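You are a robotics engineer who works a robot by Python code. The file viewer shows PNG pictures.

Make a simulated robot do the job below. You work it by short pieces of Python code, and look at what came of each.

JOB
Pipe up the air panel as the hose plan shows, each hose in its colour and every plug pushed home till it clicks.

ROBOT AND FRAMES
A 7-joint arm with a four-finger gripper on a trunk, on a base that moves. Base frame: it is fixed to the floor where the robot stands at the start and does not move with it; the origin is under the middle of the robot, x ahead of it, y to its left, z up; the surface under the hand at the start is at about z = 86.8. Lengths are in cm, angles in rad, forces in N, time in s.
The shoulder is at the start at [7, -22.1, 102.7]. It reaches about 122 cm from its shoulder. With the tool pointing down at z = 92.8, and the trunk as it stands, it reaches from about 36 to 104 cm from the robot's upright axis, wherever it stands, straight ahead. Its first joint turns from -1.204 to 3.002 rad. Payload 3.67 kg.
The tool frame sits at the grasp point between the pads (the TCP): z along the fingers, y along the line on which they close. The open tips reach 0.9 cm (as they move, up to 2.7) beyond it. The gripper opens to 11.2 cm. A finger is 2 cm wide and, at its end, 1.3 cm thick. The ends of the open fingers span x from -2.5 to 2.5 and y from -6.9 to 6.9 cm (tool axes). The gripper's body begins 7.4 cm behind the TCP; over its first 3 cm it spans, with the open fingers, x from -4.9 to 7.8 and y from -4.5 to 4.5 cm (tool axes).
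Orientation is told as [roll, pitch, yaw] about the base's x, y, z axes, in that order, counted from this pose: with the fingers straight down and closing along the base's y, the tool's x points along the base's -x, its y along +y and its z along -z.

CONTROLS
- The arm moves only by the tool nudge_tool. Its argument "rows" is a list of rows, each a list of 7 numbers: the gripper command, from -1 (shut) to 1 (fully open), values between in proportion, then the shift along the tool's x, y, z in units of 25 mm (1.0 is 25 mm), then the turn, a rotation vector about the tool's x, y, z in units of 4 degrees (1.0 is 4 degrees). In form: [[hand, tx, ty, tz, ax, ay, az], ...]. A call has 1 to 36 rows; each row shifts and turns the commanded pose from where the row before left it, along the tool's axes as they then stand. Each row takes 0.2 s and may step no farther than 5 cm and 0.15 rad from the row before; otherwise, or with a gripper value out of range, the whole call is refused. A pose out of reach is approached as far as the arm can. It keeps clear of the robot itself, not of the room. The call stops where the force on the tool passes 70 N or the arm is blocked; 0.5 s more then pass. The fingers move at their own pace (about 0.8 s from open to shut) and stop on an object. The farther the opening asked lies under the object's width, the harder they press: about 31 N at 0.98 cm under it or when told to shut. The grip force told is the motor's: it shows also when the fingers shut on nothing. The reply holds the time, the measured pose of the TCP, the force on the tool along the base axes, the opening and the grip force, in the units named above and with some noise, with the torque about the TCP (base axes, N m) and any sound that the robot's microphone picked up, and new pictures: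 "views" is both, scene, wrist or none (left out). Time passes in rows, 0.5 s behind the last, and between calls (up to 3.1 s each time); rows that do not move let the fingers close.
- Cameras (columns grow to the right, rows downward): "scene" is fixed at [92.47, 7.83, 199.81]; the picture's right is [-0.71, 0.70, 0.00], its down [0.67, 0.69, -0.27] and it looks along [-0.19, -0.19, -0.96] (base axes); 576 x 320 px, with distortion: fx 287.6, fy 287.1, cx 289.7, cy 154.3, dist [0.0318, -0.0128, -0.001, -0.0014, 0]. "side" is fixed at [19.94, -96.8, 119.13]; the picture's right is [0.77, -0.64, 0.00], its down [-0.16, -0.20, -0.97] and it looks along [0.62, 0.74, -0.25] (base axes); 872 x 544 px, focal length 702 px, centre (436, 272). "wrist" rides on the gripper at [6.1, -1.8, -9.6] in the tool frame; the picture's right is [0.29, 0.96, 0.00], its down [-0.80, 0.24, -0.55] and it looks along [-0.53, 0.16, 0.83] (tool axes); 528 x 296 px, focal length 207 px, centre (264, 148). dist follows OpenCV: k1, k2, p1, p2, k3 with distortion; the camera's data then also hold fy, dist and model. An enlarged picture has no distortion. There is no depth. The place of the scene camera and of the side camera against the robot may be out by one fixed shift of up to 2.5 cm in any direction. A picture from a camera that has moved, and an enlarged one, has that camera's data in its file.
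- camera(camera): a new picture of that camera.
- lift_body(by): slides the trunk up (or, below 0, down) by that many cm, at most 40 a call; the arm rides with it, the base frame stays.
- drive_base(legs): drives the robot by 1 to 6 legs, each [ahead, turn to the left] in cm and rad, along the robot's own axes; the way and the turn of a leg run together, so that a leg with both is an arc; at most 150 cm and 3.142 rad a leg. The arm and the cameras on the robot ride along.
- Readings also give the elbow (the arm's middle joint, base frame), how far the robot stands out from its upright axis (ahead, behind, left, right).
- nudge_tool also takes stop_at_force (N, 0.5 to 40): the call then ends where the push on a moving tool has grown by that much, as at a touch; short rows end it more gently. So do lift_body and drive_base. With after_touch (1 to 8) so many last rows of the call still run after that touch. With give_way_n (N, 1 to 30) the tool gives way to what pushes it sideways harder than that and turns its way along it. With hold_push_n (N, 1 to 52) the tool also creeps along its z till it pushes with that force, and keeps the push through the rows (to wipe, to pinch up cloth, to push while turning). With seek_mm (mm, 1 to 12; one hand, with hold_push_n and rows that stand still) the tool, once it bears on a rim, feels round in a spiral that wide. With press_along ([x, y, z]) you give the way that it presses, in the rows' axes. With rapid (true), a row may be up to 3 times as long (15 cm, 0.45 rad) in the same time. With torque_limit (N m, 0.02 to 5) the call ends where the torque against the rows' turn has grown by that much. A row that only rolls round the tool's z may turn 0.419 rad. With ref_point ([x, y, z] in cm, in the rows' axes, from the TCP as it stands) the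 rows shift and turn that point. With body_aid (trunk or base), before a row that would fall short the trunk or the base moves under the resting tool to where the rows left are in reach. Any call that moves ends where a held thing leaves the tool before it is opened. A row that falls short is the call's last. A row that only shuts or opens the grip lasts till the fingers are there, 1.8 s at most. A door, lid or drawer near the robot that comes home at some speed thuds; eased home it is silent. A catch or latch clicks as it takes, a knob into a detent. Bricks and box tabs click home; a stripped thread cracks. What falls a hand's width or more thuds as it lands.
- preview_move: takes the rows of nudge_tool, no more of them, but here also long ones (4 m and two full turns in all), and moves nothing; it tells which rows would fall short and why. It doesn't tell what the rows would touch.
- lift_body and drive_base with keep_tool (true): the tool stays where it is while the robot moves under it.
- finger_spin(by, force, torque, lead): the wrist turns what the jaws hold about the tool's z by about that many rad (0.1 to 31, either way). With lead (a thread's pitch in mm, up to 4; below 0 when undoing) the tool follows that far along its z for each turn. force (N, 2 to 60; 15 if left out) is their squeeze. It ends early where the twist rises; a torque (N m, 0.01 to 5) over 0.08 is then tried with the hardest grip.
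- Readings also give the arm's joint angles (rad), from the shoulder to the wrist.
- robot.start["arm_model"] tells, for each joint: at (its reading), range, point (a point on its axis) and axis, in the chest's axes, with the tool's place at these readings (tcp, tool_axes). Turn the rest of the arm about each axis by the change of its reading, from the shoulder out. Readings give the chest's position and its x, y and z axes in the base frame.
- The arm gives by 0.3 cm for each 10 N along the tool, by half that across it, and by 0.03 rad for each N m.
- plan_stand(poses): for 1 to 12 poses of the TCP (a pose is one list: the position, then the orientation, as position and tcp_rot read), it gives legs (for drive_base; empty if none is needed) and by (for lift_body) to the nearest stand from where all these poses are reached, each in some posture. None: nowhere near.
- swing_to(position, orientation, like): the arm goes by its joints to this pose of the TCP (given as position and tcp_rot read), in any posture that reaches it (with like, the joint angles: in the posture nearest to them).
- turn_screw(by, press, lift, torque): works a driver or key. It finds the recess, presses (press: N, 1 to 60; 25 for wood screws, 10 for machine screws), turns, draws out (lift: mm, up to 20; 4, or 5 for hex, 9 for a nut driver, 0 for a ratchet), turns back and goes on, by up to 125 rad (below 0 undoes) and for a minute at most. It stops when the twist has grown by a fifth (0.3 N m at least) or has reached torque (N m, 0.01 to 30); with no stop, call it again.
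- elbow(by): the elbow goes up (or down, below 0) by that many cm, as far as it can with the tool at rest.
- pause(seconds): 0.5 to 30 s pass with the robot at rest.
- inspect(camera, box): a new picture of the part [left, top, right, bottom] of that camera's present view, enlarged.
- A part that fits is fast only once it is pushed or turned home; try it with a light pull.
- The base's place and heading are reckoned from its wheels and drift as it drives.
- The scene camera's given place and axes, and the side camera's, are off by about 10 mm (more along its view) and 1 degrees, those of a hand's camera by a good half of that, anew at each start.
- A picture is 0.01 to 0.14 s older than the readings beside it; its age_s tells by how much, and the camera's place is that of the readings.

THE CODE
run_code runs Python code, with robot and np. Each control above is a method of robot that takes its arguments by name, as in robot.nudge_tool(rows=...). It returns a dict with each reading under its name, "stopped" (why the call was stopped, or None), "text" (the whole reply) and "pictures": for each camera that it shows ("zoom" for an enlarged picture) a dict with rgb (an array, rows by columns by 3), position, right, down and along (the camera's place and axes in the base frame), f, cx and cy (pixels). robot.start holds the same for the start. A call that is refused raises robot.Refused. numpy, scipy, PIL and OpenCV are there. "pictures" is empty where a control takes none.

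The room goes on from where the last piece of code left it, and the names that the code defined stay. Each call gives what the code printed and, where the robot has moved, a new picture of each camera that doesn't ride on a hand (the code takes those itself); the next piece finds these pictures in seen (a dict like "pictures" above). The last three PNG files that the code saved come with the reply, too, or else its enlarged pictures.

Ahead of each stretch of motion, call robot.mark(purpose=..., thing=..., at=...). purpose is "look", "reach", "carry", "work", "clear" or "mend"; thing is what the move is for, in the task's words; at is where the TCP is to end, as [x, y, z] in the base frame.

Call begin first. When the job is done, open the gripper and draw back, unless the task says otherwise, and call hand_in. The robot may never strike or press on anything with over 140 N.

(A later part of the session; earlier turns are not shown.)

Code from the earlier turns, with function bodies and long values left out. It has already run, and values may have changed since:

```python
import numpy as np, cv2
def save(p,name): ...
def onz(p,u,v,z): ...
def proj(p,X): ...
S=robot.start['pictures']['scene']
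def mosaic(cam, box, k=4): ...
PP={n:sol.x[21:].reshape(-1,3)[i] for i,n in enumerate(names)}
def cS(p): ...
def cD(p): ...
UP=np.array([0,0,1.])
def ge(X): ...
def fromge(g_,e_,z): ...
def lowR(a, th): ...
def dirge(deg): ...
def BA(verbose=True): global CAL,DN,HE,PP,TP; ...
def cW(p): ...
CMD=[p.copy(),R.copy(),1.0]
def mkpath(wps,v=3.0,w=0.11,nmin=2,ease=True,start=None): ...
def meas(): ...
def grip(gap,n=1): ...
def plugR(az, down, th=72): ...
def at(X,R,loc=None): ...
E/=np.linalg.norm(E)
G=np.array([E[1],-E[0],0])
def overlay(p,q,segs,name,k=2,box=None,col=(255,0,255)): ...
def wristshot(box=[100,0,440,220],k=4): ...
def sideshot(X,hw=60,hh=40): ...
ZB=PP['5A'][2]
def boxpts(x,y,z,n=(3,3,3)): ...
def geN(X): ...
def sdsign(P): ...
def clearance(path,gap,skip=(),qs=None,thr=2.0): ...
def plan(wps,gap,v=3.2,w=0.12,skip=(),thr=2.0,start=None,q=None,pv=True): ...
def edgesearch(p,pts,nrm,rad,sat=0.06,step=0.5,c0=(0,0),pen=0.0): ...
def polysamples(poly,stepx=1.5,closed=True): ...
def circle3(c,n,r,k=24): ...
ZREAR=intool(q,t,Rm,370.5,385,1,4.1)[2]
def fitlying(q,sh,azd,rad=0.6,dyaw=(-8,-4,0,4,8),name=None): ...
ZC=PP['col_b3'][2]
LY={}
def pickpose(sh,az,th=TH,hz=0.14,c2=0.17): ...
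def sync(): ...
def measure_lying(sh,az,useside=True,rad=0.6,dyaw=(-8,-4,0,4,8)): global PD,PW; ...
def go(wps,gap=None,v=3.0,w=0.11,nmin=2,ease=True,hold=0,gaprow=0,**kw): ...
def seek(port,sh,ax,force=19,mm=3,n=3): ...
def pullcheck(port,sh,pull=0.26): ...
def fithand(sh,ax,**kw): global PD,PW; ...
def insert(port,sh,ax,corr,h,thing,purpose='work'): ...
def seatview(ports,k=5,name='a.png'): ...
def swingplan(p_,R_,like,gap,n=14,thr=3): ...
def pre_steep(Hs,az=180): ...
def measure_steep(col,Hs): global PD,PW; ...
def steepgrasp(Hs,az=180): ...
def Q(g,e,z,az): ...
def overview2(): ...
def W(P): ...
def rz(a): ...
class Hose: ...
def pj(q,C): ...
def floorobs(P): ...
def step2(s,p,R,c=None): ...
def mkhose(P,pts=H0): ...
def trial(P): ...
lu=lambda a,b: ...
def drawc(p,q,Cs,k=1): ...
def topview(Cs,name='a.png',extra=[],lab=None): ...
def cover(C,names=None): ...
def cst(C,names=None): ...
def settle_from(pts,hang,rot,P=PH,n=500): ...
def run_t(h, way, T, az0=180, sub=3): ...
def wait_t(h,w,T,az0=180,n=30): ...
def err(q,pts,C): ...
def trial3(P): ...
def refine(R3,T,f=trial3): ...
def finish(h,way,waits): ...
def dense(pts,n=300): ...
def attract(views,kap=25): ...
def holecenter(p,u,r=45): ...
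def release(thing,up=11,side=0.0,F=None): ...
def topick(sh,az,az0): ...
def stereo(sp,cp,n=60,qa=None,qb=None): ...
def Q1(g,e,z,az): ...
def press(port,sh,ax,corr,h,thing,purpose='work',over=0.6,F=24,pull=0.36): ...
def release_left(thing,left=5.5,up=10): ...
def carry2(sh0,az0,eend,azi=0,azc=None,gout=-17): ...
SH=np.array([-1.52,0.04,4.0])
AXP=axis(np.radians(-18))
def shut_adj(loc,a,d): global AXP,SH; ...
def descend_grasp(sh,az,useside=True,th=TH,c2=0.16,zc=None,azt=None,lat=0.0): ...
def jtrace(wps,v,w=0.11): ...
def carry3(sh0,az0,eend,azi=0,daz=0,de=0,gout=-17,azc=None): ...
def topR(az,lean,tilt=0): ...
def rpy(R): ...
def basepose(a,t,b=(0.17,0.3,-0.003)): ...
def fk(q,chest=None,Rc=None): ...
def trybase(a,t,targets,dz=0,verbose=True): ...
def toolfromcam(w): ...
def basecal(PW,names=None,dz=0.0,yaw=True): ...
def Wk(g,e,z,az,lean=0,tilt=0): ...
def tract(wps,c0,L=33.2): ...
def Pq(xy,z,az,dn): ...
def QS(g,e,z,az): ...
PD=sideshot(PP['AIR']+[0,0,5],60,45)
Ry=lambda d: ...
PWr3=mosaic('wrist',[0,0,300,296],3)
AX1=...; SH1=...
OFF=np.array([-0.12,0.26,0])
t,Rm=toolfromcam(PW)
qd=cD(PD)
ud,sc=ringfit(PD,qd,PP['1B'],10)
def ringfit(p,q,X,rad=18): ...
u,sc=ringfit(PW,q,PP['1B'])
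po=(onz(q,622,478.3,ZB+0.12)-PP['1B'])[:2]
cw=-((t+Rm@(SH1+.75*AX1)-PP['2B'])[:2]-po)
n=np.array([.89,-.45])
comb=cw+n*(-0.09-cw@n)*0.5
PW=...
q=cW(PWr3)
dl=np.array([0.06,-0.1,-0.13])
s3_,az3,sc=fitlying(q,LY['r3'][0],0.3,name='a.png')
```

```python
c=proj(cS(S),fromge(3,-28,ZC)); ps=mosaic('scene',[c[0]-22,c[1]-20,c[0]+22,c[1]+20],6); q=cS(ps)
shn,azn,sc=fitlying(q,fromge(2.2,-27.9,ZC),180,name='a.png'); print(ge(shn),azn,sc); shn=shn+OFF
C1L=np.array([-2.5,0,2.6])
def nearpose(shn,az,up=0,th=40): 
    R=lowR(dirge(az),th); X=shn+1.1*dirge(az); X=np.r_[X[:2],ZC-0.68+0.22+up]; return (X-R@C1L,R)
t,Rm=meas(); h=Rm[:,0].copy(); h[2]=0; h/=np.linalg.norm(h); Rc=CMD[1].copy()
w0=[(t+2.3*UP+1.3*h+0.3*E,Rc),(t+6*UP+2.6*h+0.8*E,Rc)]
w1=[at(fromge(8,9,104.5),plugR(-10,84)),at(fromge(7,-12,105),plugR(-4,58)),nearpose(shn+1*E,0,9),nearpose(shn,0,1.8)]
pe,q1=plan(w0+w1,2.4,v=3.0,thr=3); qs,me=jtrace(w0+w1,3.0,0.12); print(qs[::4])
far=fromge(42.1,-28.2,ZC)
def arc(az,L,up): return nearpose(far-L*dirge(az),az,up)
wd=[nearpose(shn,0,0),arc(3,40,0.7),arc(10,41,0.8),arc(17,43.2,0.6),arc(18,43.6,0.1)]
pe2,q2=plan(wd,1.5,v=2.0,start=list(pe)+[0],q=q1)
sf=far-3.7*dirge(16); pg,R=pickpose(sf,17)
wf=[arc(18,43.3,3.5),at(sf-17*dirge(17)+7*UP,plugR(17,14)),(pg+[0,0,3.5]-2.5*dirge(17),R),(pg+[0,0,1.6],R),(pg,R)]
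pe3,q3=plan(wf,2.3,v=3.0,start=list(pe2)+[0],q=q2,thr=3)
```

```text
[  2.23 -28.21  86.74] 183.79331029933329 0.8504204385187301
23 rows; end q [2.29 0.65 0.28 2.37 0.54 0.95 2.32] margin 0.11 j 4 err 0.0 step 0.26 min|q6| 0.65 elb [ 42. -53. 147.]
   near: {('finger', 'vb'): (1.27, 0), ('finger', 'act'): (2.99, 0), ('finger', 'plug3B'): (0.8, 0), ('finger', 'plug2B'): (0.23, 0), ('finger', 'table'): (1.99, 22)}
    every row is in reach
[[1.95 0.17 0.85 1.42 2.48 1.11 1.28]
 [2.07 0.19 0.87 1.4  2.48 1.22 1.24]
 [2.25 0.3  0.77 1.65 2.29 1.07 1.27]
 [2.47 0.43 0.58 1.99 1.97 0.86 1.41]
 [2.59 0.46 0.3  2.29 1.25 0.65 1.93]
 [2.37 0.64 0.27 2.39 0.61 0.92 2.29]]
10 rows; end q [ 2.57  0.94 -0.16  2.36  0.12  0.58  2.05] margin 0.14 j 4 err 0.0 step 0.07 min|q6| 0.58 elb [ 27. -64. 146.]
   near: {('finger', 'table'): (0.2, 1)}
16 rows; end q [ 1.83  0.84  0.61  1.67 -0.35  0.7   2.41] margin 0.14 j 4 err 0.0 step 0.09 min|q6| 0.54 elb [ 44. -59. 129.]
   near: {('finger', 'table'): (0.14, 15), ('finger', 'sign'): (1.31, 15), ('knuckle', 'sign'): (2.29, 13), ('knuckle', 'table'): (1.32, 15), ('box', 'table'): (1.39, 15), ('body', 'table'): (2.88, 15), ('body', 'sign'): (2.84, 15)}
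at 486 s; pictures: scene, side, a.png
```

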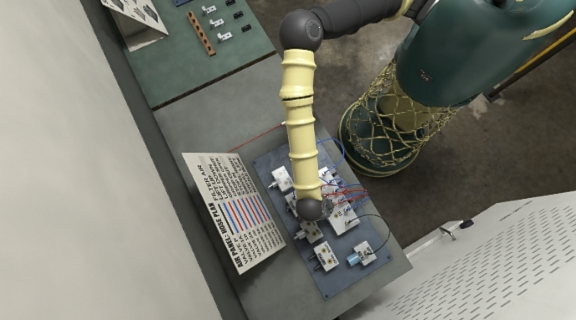

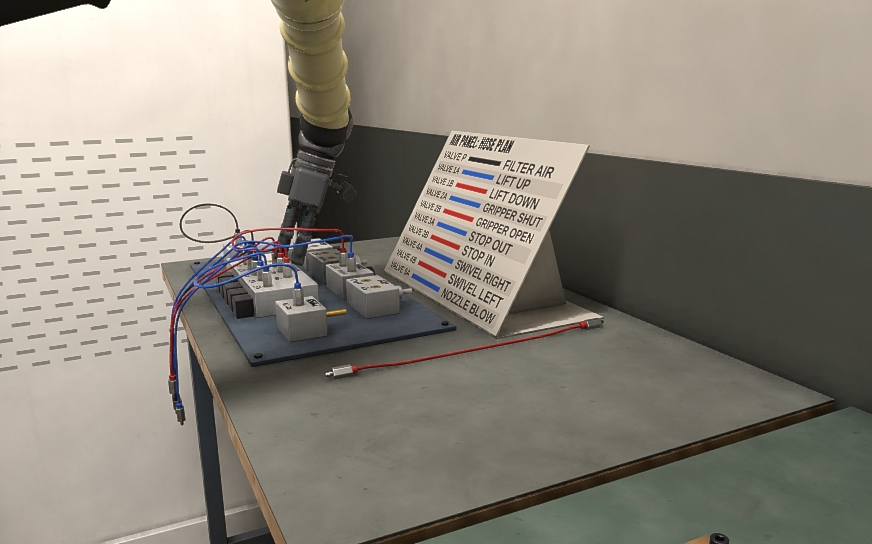

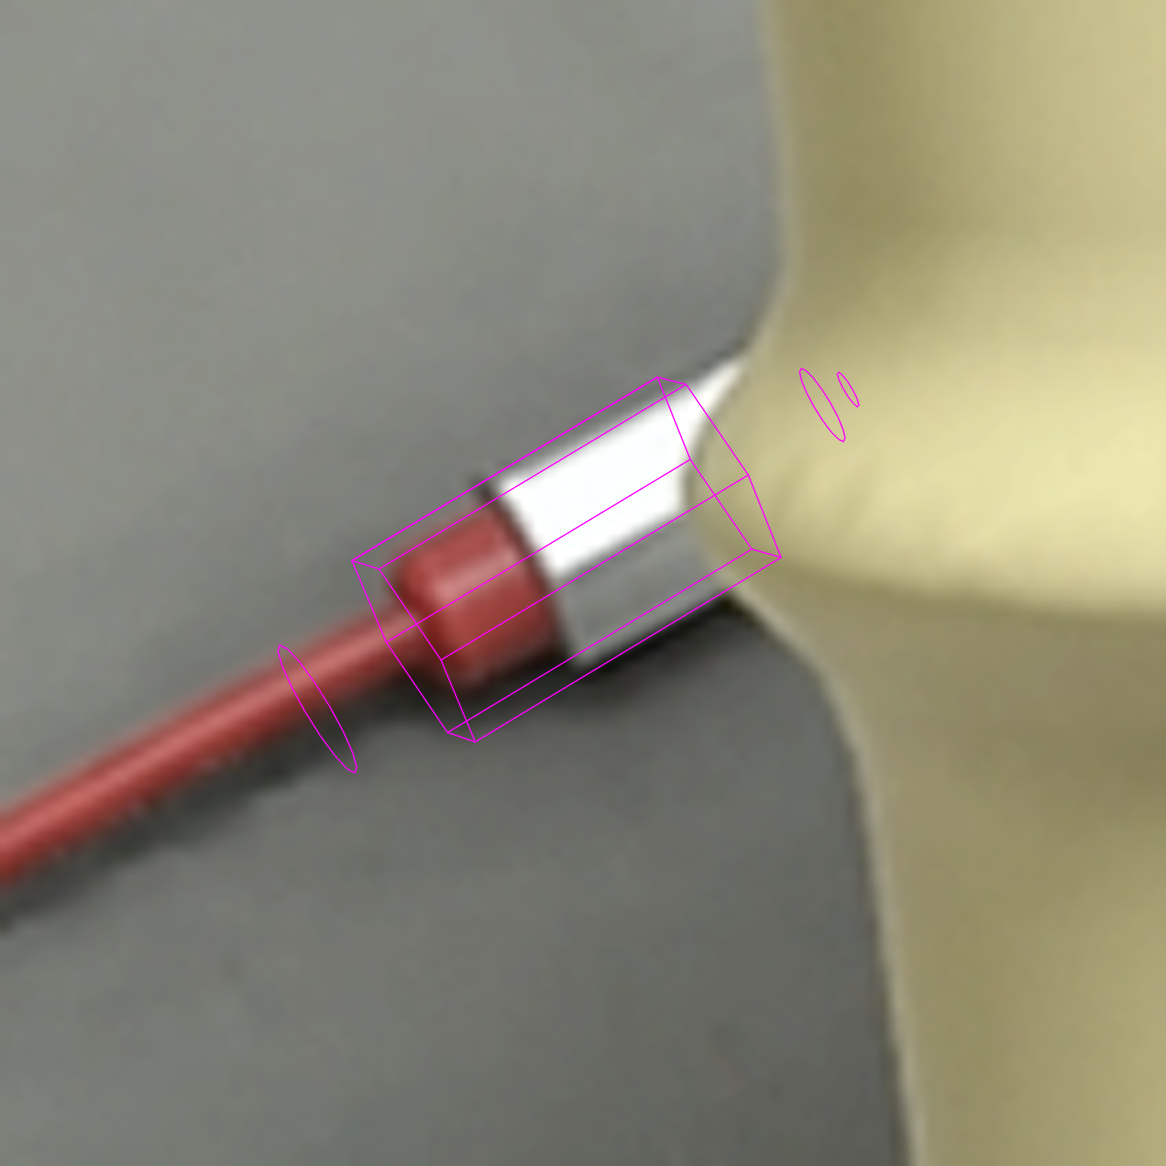

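```python
shn=fromge(1.3,-28.2,ZC)+OFF
def nearpose(shn,az,up=0,th=22): 
    R=lowR(dirge(az),th); X=shn+0.8*dirge(az); X=np.r_[X[:2],ZC-0.68+0.22+up]; return (X-R@C1L,R)
w1=[at(fromge(8,9,104.5),plugR(-10,86)),at(fromge(6,-12,105),plugR(-4,70)),nearpose(shn+1*E+.5*G,0,10),nearpose(shn,0,1.8)]
pe,q1=plan(w0+w1,2.4,v=2.8,thr=3); qs,me=jtrace(w0+w1,2.8,0.12); print(qs[::4])
if me<0.2 and np.abs(np.diff(qs,axis=0)).max()<0.3:
    robot.mark(purpose='clear',thing='red hose plug in VALVE 2B',at=w0[-1][0].tolist())
    grip(2.2); sync()
    robot.mark(purpose='reach',thing='near plug of the last red hose',at=nearpose(shn,0)[0].tolist())
    r=go(w0+w1,gap=2.5,v=2.8,w=0.12,gaprow=8)
    shw,azw,sc=measure_lying(shn,180,rad=0.9)
```

```text
25 rows; end q [2.34 0.67 0.31 2.26 1.08 0.71 1.87] margin 0.24 j 4 err 0.0 step 0.17 min|q6| 0.7 elb [ 40. -53. 149.]
   near: {('finger', 'vb'): (1.19, 0), ('finger', 'plug3B'): (0.79, 0), ('finger', 'plug2B'): (0.25, 0), ('finger', 'table'): (1.98, 24)}
    every row is in reach
[[1.95 0.17 0.85 1.42 2.48 1.1  1.28]
 [2.05 0.19 0.88 1.38 2.5  1.23 1.24]
 [2.17 0.29 0.83 1.55 2.39 1.18 1.21]
 [2.33 0.46 0.71 1.83 2.2  1.05 1.23]
 [2.48 0.6  0.53 2.08 1.9  0.89 1.33]
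 [2.51 0.64 0.31 2.27 1.33 0.71 1.69]
 [2.34 0.67 0.31 2.26 1.08 0.71 1.87]]
{'stopped': None, 'time_s': 487.4, 'ft_force': [0.4, -0.7, -0.7], 'wrist_torque': [0.0, 0.01, -0.01], 'finger_gap': 2.13, 'gripper_force': 0.1, 'joint angles': [1.936, 0.161, 0.843, 1.417, 2.475, 1.093, 1.278], 'elbow': [56.8, -27.3, 138.78]}
    mean force: [-0.9, 0.36, 0.35] | joints allow a turn about the tool's z of: [1.92, -4.538]
{'stopped': None, 'ft_force': [-0.7, 0.7, -0.7], 'finger_gap': 2.47, 'joint angles': [2.334, 0.686, 0.328, 2.26, 1.082, 0.731, 1.864]} 
    rows 25 at [  3.36 -28.    91.45] err [ 0.08 -0.04  0.02] [0.003, -0.001, -0.008]
screw [-7.   0.5] 0.84 [-0.11  0.09 -0.01]
plug [  1.25 -28.14  86.74] 180.7 score 0.88
at 493 s; pictures: scene, side, b.png, a.png
```

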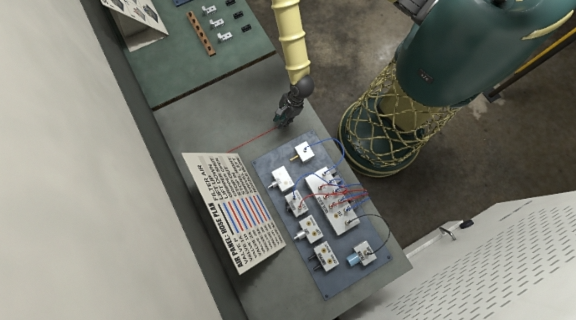

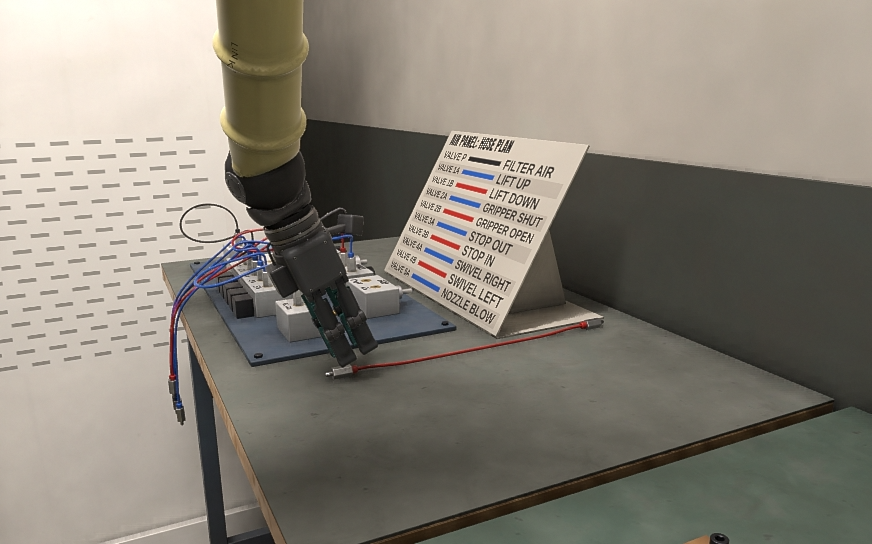

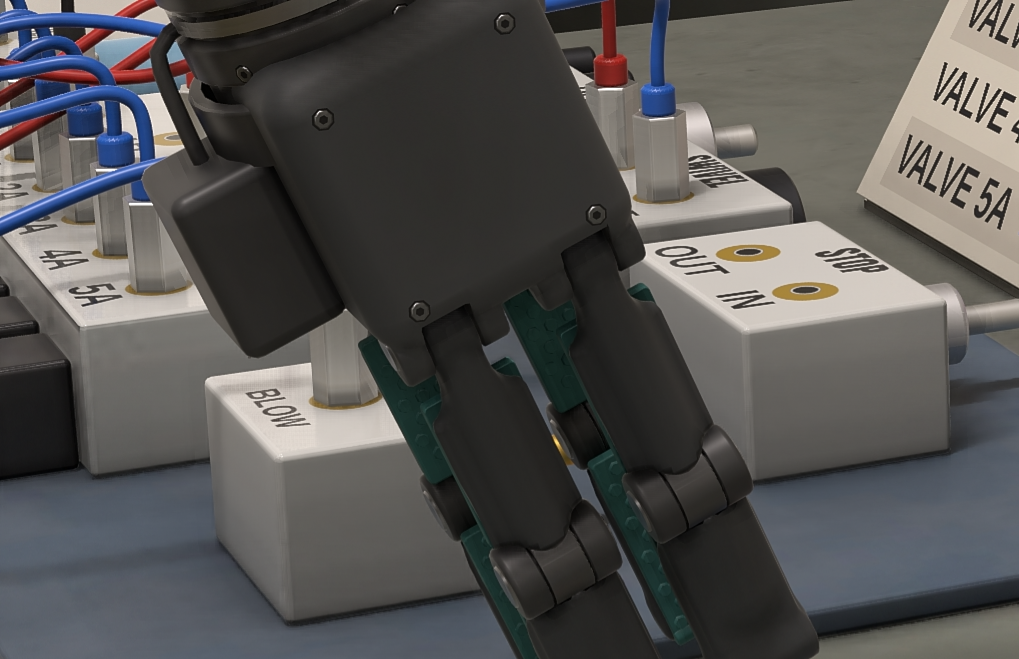

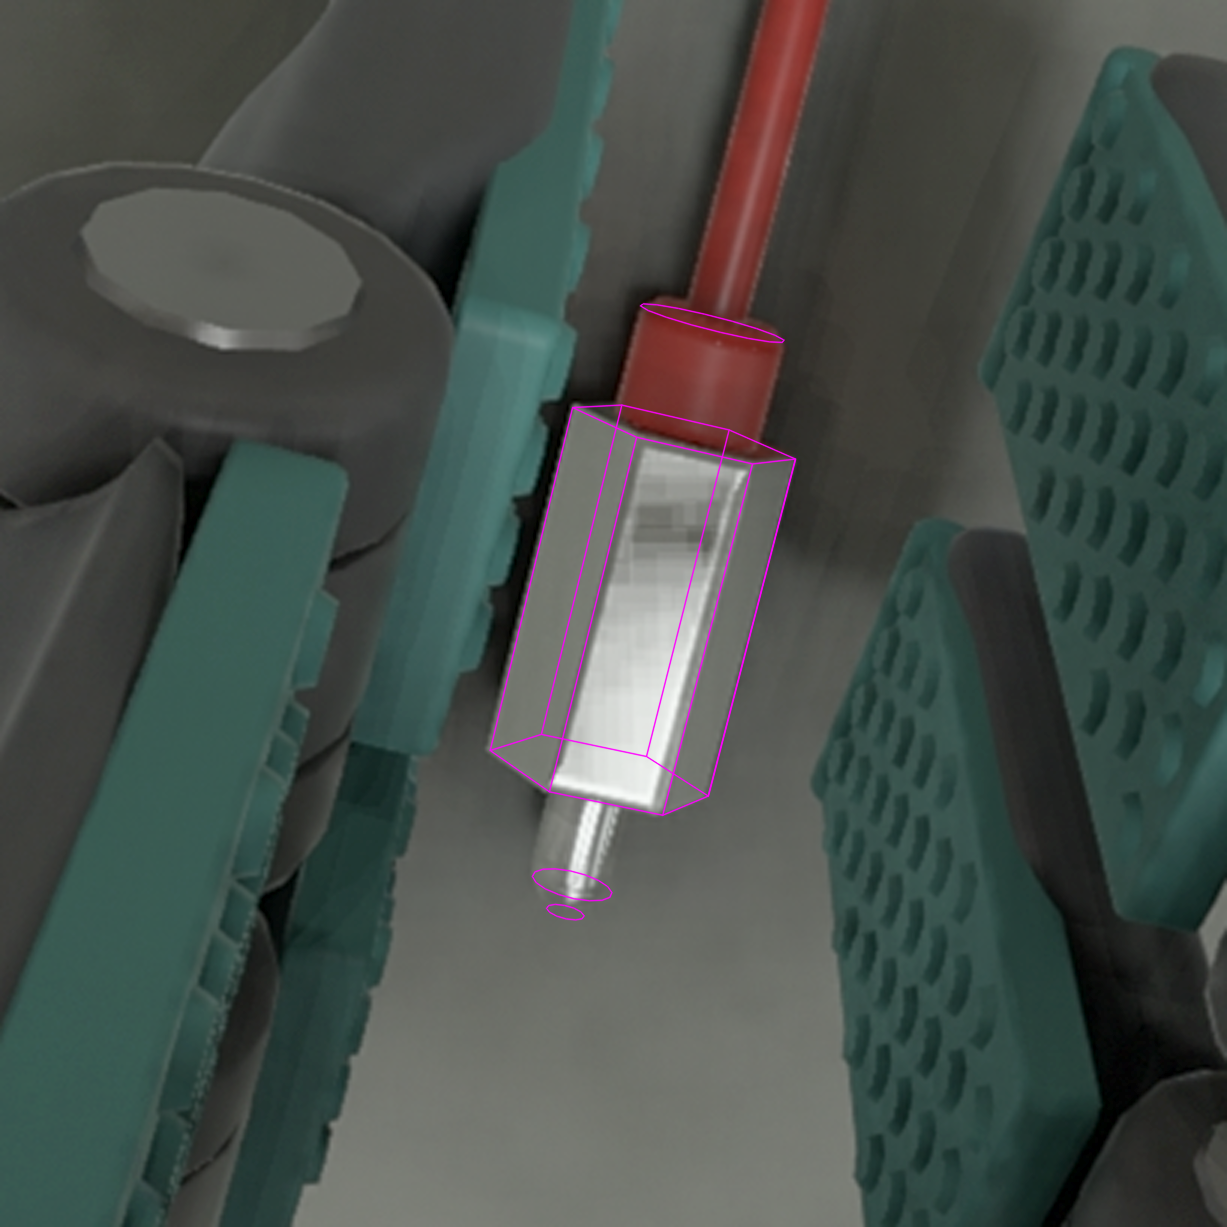

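```python
t,Rm=toolfromcam(PW); CMD[0],CMD[1]=t.copy(),Rm.copy()
r=go([nearpose(shw,0.5,0.03)],v=0.6,stop_at_force=4)
r=grip(0)
if 1.25<r['finger_gap']<1.6:
    wd=[arc(2.5,41.0,0.8),arc(10,42,1.0),arc(17,44,0.8),arc(18,44.4,0.3)]
    robot.mark(purpose='carry',thing='last red hose, away from the sign',at=wd[-1][0].tolist())
    r=go(wd,v=1.7)
    b_=mosaic('scene',[170,70,320,190],6); save(b_,'a.png'); pd=sideshot(fromge(38,-29,87),45,30); save(pd,'b.png')
```

```text
{'stopped': None, 'ft_force': [-0.4, 0.1, 0.4], 'finger_gap': 2.47, 'joint angles': [2.295, 0.695, 0.328, 2.25, 1.035, 0.724, 1.873]} 
    rows 6 at [  3.39 -28.22  89.59] err [-0.14 -0.01 -0.07] [0.004, -0.001, 0.002]
{'stopped': None, 'time_s': 494.9, 'ft_force': [-0.2, 1.4, -0.5], 'wrist_torque': [-0.01, -0.01, 0.0], 'finger_gap': 1.53, 'gripper_force': 30.8, 'joint angles': [2.295, 0.688, 0.328, 2.248, 1.047, 0.726, 1.868], 'elbow': [40.5, -54.05, 147.05]}
    mean force: [0.09, -0.09, 0.0] | joints allow a turn about the tool's z of: [1.396, -5.061]
{'stopped': None, 'ft_force': [-0.2, -0.1, -0.3], 'finger_gap': 1.53, 'joint angles': [2.56, 0.84, -0.07, 2.272, 0.956, 0.44, 1.401]} 
    rows 10 at [  1.74 -41.21  89.8 ] err [-0.16  0.09 -0.13] [-0.001, -0.0, 0.005]
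at 497 s; pictures: scene, side, a.png, b.png
```

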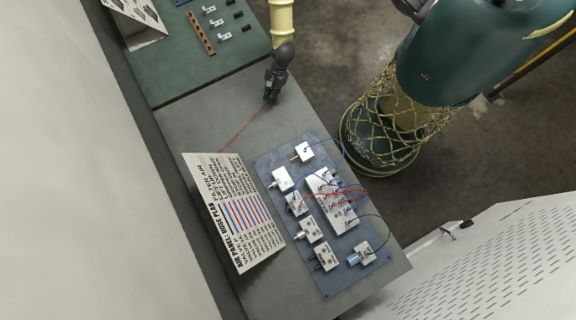

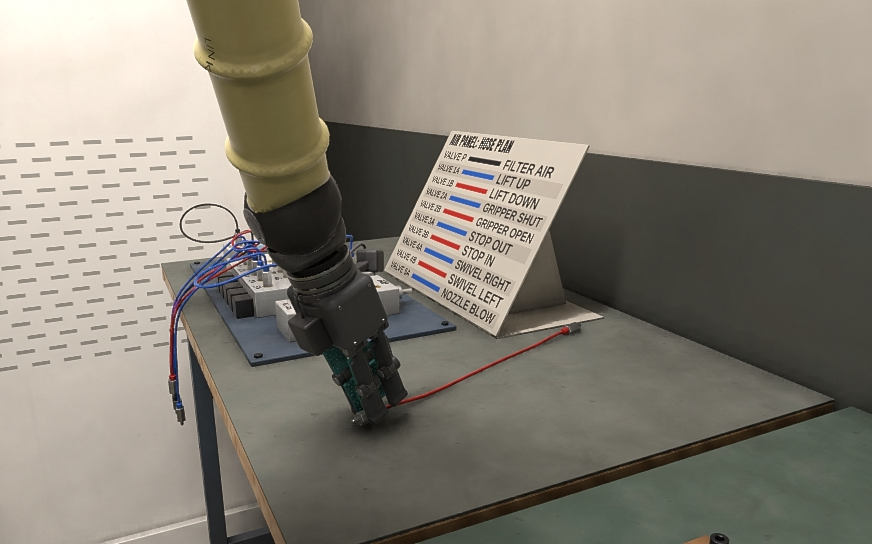

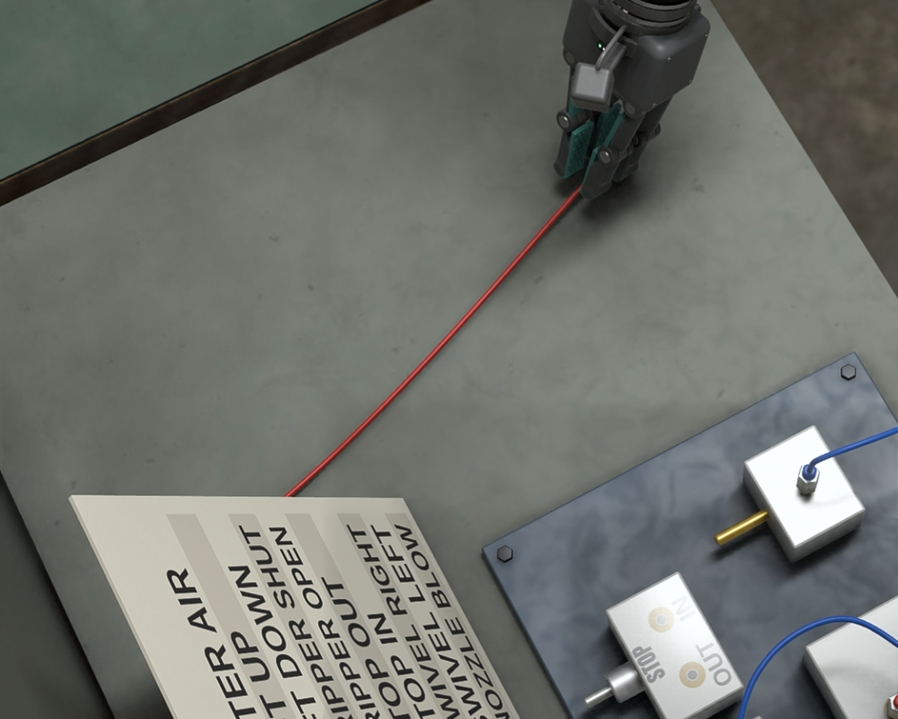

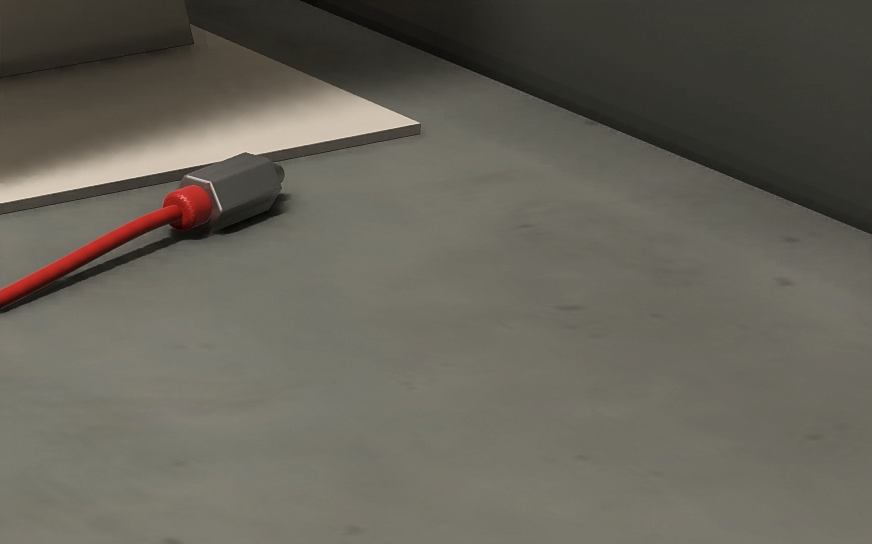

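```python
q=cD(pd); c0=onz(q,186,207,ZC); print('collar',ge(c0))
best=None
for a0 in(4,9,14,19):
    s_,a2,sc=fitlying(q,c0+2.75*dirge(a0),a0,rad=0.15,dyaw=(0,)); print(ge(s_),round(a2,1),round(sc,3))
    if best is None or sc>best[2]: best=(s_,a2,sc)
sf,azf,sc=fitlying(q,best[0],best[1],rad=0.1,dyaw=(0,),name='a.png')
qs_=cS(b_)
for uv in[(290,494),(340,447),(400,388),(480,300),(578,192)]: print(ge(onz(qs_,*uv,86.3)))
pg,R=pickpose(sf,azf); print(clearance([(pg,R),(pg+[0,0,1.6],R),(pg+[0,0,3.5]-2.5*dirge(azf),R)],2.3,thr=3))
```

```text
collar [ 35.51 -29.05  86.74]
[ 38.15 -28.34  86.74] 16.3 0.858
[ 38.26 -28.49  86.74] 10.7 0.768
[ 38.09 -28.38  86.74] 15.8 0.855
[ 38.09 -28.36  86.74] 17.0 0.838
[ 32.8  -30.04  86.3 ]
[ 28.24 -31.44  86.3 ]
[ 22.6  -33.34  86.3 ]
[ 14.57 -36.57  86.3 ]
[  4.4  -40.67  86.3 ]
{('finger', 'table'): (0.14, 0), ('finger', 'sign'): (0.41, 0), ('knuckle', 'table'): (1.32, 0), ('knuckle', 'sign'): (1.35, 1), ('body', 'table'): (2.88, 0), ('body', 'sign'): (2.07, 0), ('box', 'table'): (1.39, 0)}
at 497 s; pictures: a.png
```

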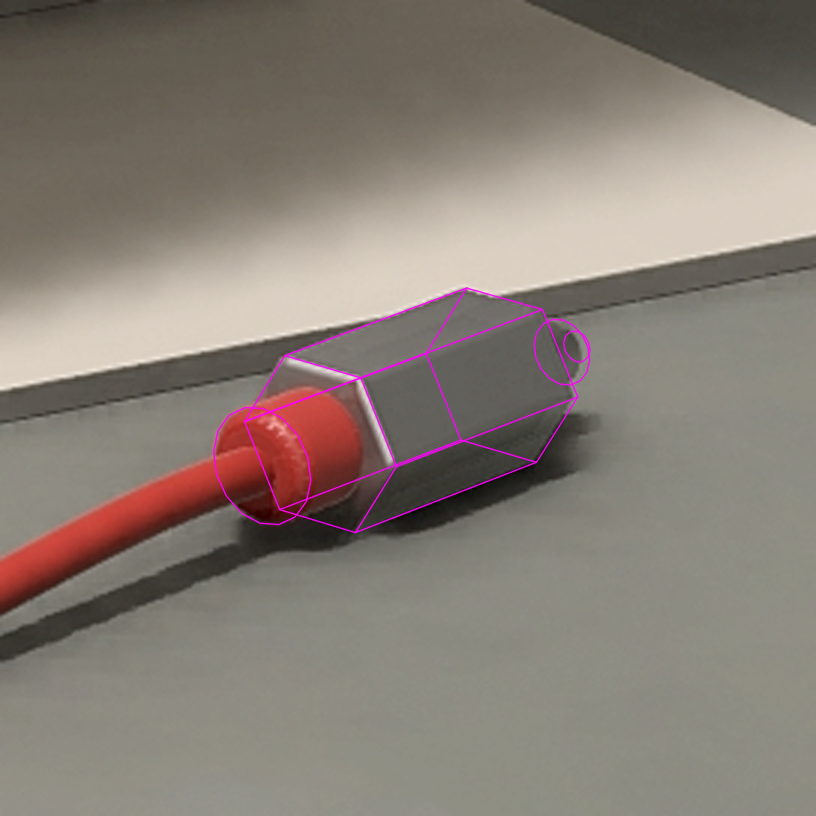

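```python
def densehand(gap):
    h=gap/2
    return {'finger':np.vstack([boxpts(x,(s*h,s*(h+1.35)),(-2,2.66),(6,3,16)) for x in((-2.5,-.5),(.5,2.5)) for s in(1,-1)]),
     'knuckle':np.vstack([boxpts((-2.7,2.7),(s*h,s*(h+1.95)),(-3.4,-1.6),(16,3,6)) for s in(1,-1)]),
     'prox':np.vstack([boxpts((-2.7,2.7),(s*(h+1.8+(4.3-h-1.8)*f)-.01,s*(h+1.8+(4.3-h-1.8)*f)),(-3.4-4.2*f-.01,-3.4-4.2*f),(16,2,2)) for s in(1,-1) for f in np.linspace(0,1,12)]),
     'body':boxpts((-2.95,2.95),(-4.4,4.4),(-14,-7.0),(20,9,24)),
     'cam':np.array([[7.25,-2.25,-10.5,2.2],[5,-1.5,-11.5,1]]),'wrist':np.array([[0,0,-15.5,3.9],[0,0,-18.5,4.2],[0,0,-22.15,5.0]])}
def signclear(p_,R_,gap):
    return {k:round(float((sdsign(geN(v[:,:3]@R_.T+p_))-v[:,3]).min()),2) for k,v in densehand(gap).items()}
for dp in([0,0,0],[0,0,1.6],[0,0,3.5]-2.5*dirge(azf)): print(signclear(pg+dp,R,2.2))
```

```text
{'finger': 0.45, 'knuckle': 1.41, 'prox': 1.28, 'body': 1.56, 'cam': 4.52, 'wrist': 7.39}
{'finger': 1.51, 'knuckle': 1.3, 'prox': 1.32, 'body': 2.05, 'cam': 5.22, 'wrist': 7.99}
{'finger': 1.78, 'knuckle': 1.5, 'prox': 2.67, 'body': 5.0, 'cam': 8.25, 'wrist': 10.83}
at 497 s; pictures: none, as the robot has not moved
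```

```python
sf=sf+OFF*0.5; pg,R=pickpose(sf,azf)
wf=[arc(18,44.0,3.3),at(sf-19*dirge(azf+1)+7.5*UP,plugR(azf+1,22)),(pg+[0,0,3.6]-3*dirge(azf)-.3*E,R),(pg+[0,0,1.6],R)]
pe3,q3=plan(wf,2.3,v=2.8,thr=3); qs,me=jtrace(wf,2.8,0.12); print(qs[::3])
print(min(min(signclear(p_,R_,2.3).values()) for p_,R_ in mkpath(wf,1.0,0.05)))
if me<0.2 and np.abs(np.diff(qs,axis=0)).max()<0.3:
    robot.mark(purpose='clear',thing='near plug of the last red hose',at=wf[0][0].tolist())
    grip(2.25); sync()
    robot.mark(purpose='reach',thing='far plug of the last red hose',at=pg.tolist())
    r=go(wf,v=2.6,w=0.11)
    shw,azw,sc=measure_lying(sf,azf,dyaw=(-6,-3,0,3,6))
```

```text
17 rows; end q [ 1.72  0.93  0.85  1.7  -0.24  0.68  2.16] margin 0.23 j 4 err 0.0 step 0.12 min|q6| 0.38 elb [ 41. -62. 125.]
   near: {('finger', 'table'): (1.53, 0), ('finger', 'sign'): (1.47, 16), ('knuckle', 'sign'): (1.22, 16), ('knuckle', 'table'): (2.92, 16), ('body', 'sign'): (2.63, 16), ('box', 'table'): (2.99, 16)}
    every row is in reach
[[ 2.58  0.82 -0.09  2.27  0.99  0.42  1.39]
 [ 2.66  0.89 -0.04  2.28  0.89  0.48  1.44]
 [ 2.5   1.01  0.21  2.19  0.66  0.58  1.56]
 [ 2.23  1.05  0.48  2.07  0.35  0.64  1.73]
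 [ 1.93  1.03  0.71  1.9  -0.02  0.67  1.97]
 [ 1.74  0.94  0.84  1.72 -0.23  0.69  2.15]]
1.12
{'stopped': None, 'time_s': 497.9, 'ft_force': [-0.4, -0.2, 0.3], 'wrist_torque': [-0.02, 0.0, 0.01], 'finger_gap': 2.29, 'gripper_force': 0.1, 'joint angles': [2.559, 0.84, -0.072, 2.272, 0.956, 0.438, 1.401], 'elbow': [29.86, -60.81, 149.53]}
    mean force: [-0.22, 0.21, 0.07] | joints allow a turn about the tool's z of: [2.094, -6.283]
{'stopped': None, 'ft_force': [-0.4, -0.9, 0.4], 'finger_gap': 2.29, 'joint angles': [1.73, 0.925, 0.84, 1.695, -0.241, 0.681, 2.162]} 
    rows 18 at [ 34.88 -29.    91.12] err [0.14 0.16 0.13] [-0.001, -0.001, 0.002]
screw [4.5 2.5] 0.69 [ 0.07 -0.08 -0.06]
plug [ 38.22 -27.86  86.74] 17.1 score 0.67
at 502 s; pictures: scene, side, b.png, a.png
```

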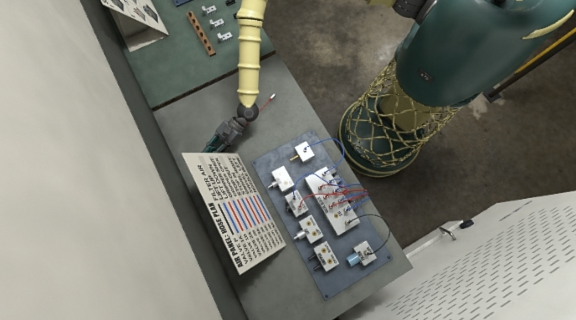

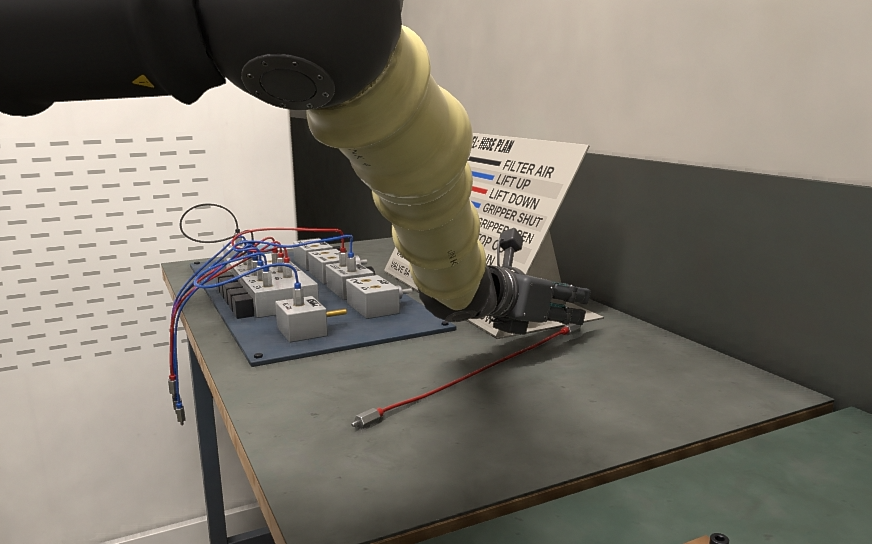

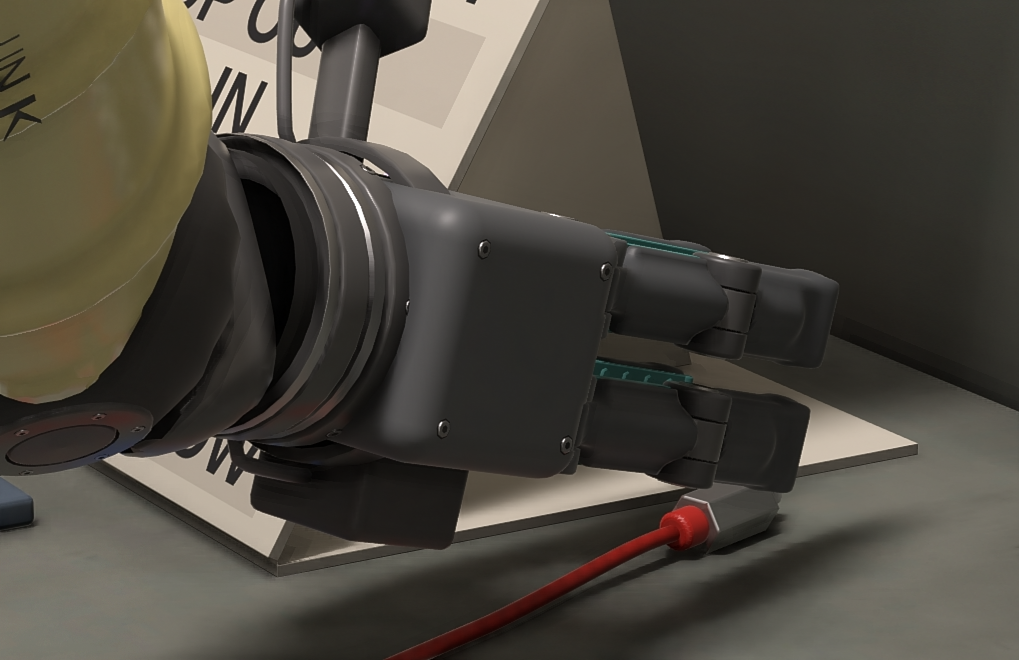

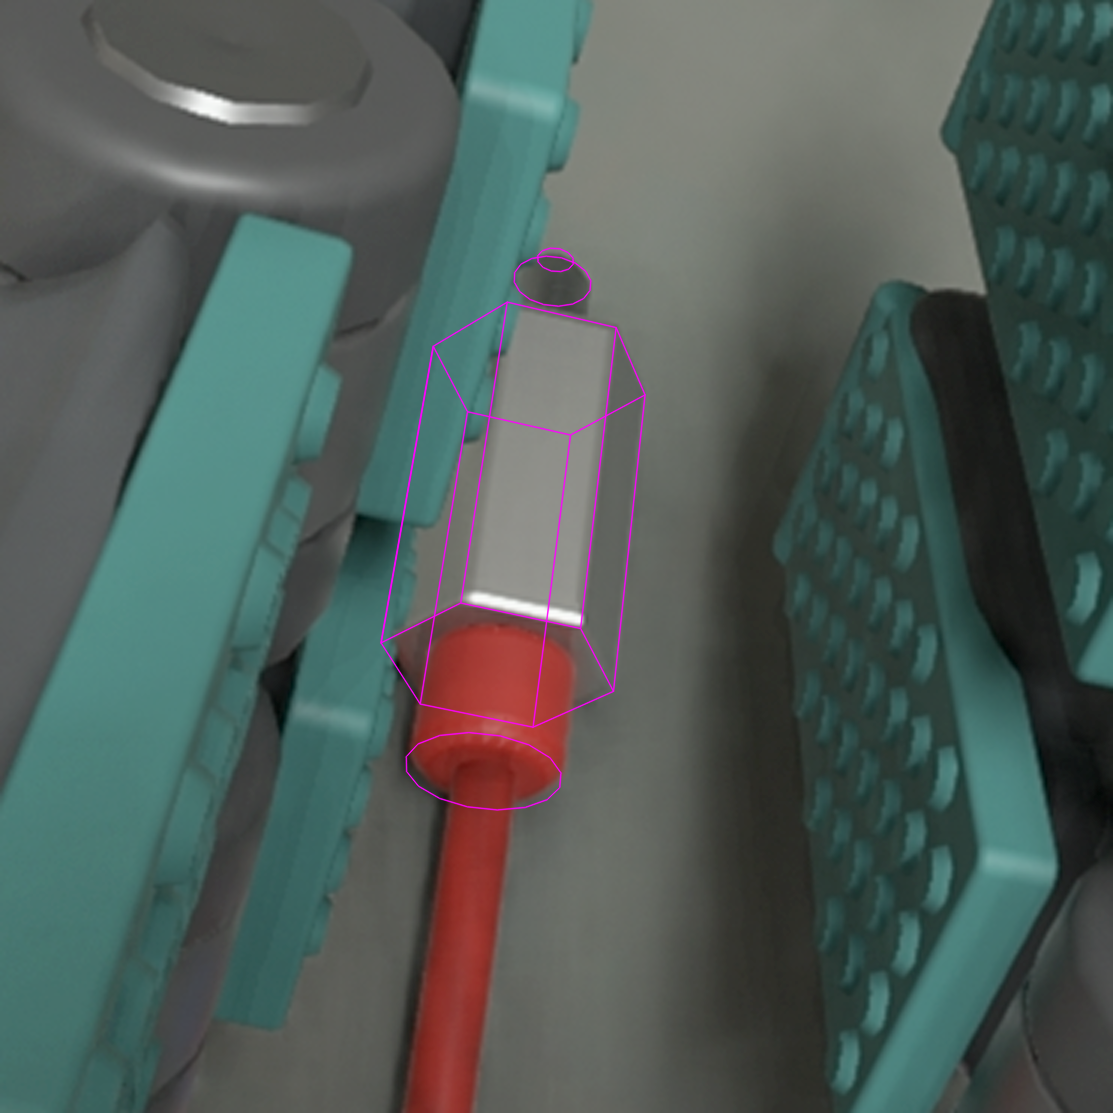

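```python
ok=descend_grasp(shw,16.8,lat=0.12); print(ok,SH,AXP)
```

```text
{'stopped': None, 'ft_force': [-0.2, 0.4, 0.6], 'finger_gap': 2.29, 'joint angles': [1.7, 0.918, 0.848, 1.682, -0.267, 0.688, 2.182]} 
    rows 5 at [ 34.63 -29.18  89.55] err [-0.33 -0.2   0.04] [0.001, 0.001, -0.007]
screw [ 2.  -3.5] 0.72 [ 0.05 -0.01  0.08]
plug [ 38.14 -28.1   86.74] 16.7 score 0.68
shoulder in tool [-1.62 -0.06  4.33] C2 clear 0.37 axis over C1 0.3
{'stopped': None, 'time_s': 504.7, 'ft_force': [0.1, 1.0, 0.1], 'wrist_torque': [0.03, 0.01, -0.01], 'finger_gap': 1.52, 'gripper_force': 30.9, 'joint angles': [1.698, 0.916, 0.852, 1.676, -0.271, 0.677, 2.183], 'elbow': [41.19, -61.43, 124.3]}
    joints allow a turn about the tool's z of: [2.094, -6.283]
True [-1.68  0.04  4.21] [0.32 0.   0.95]
at 505 s; pictures: scene, side, b.png, a.png, c.png
```

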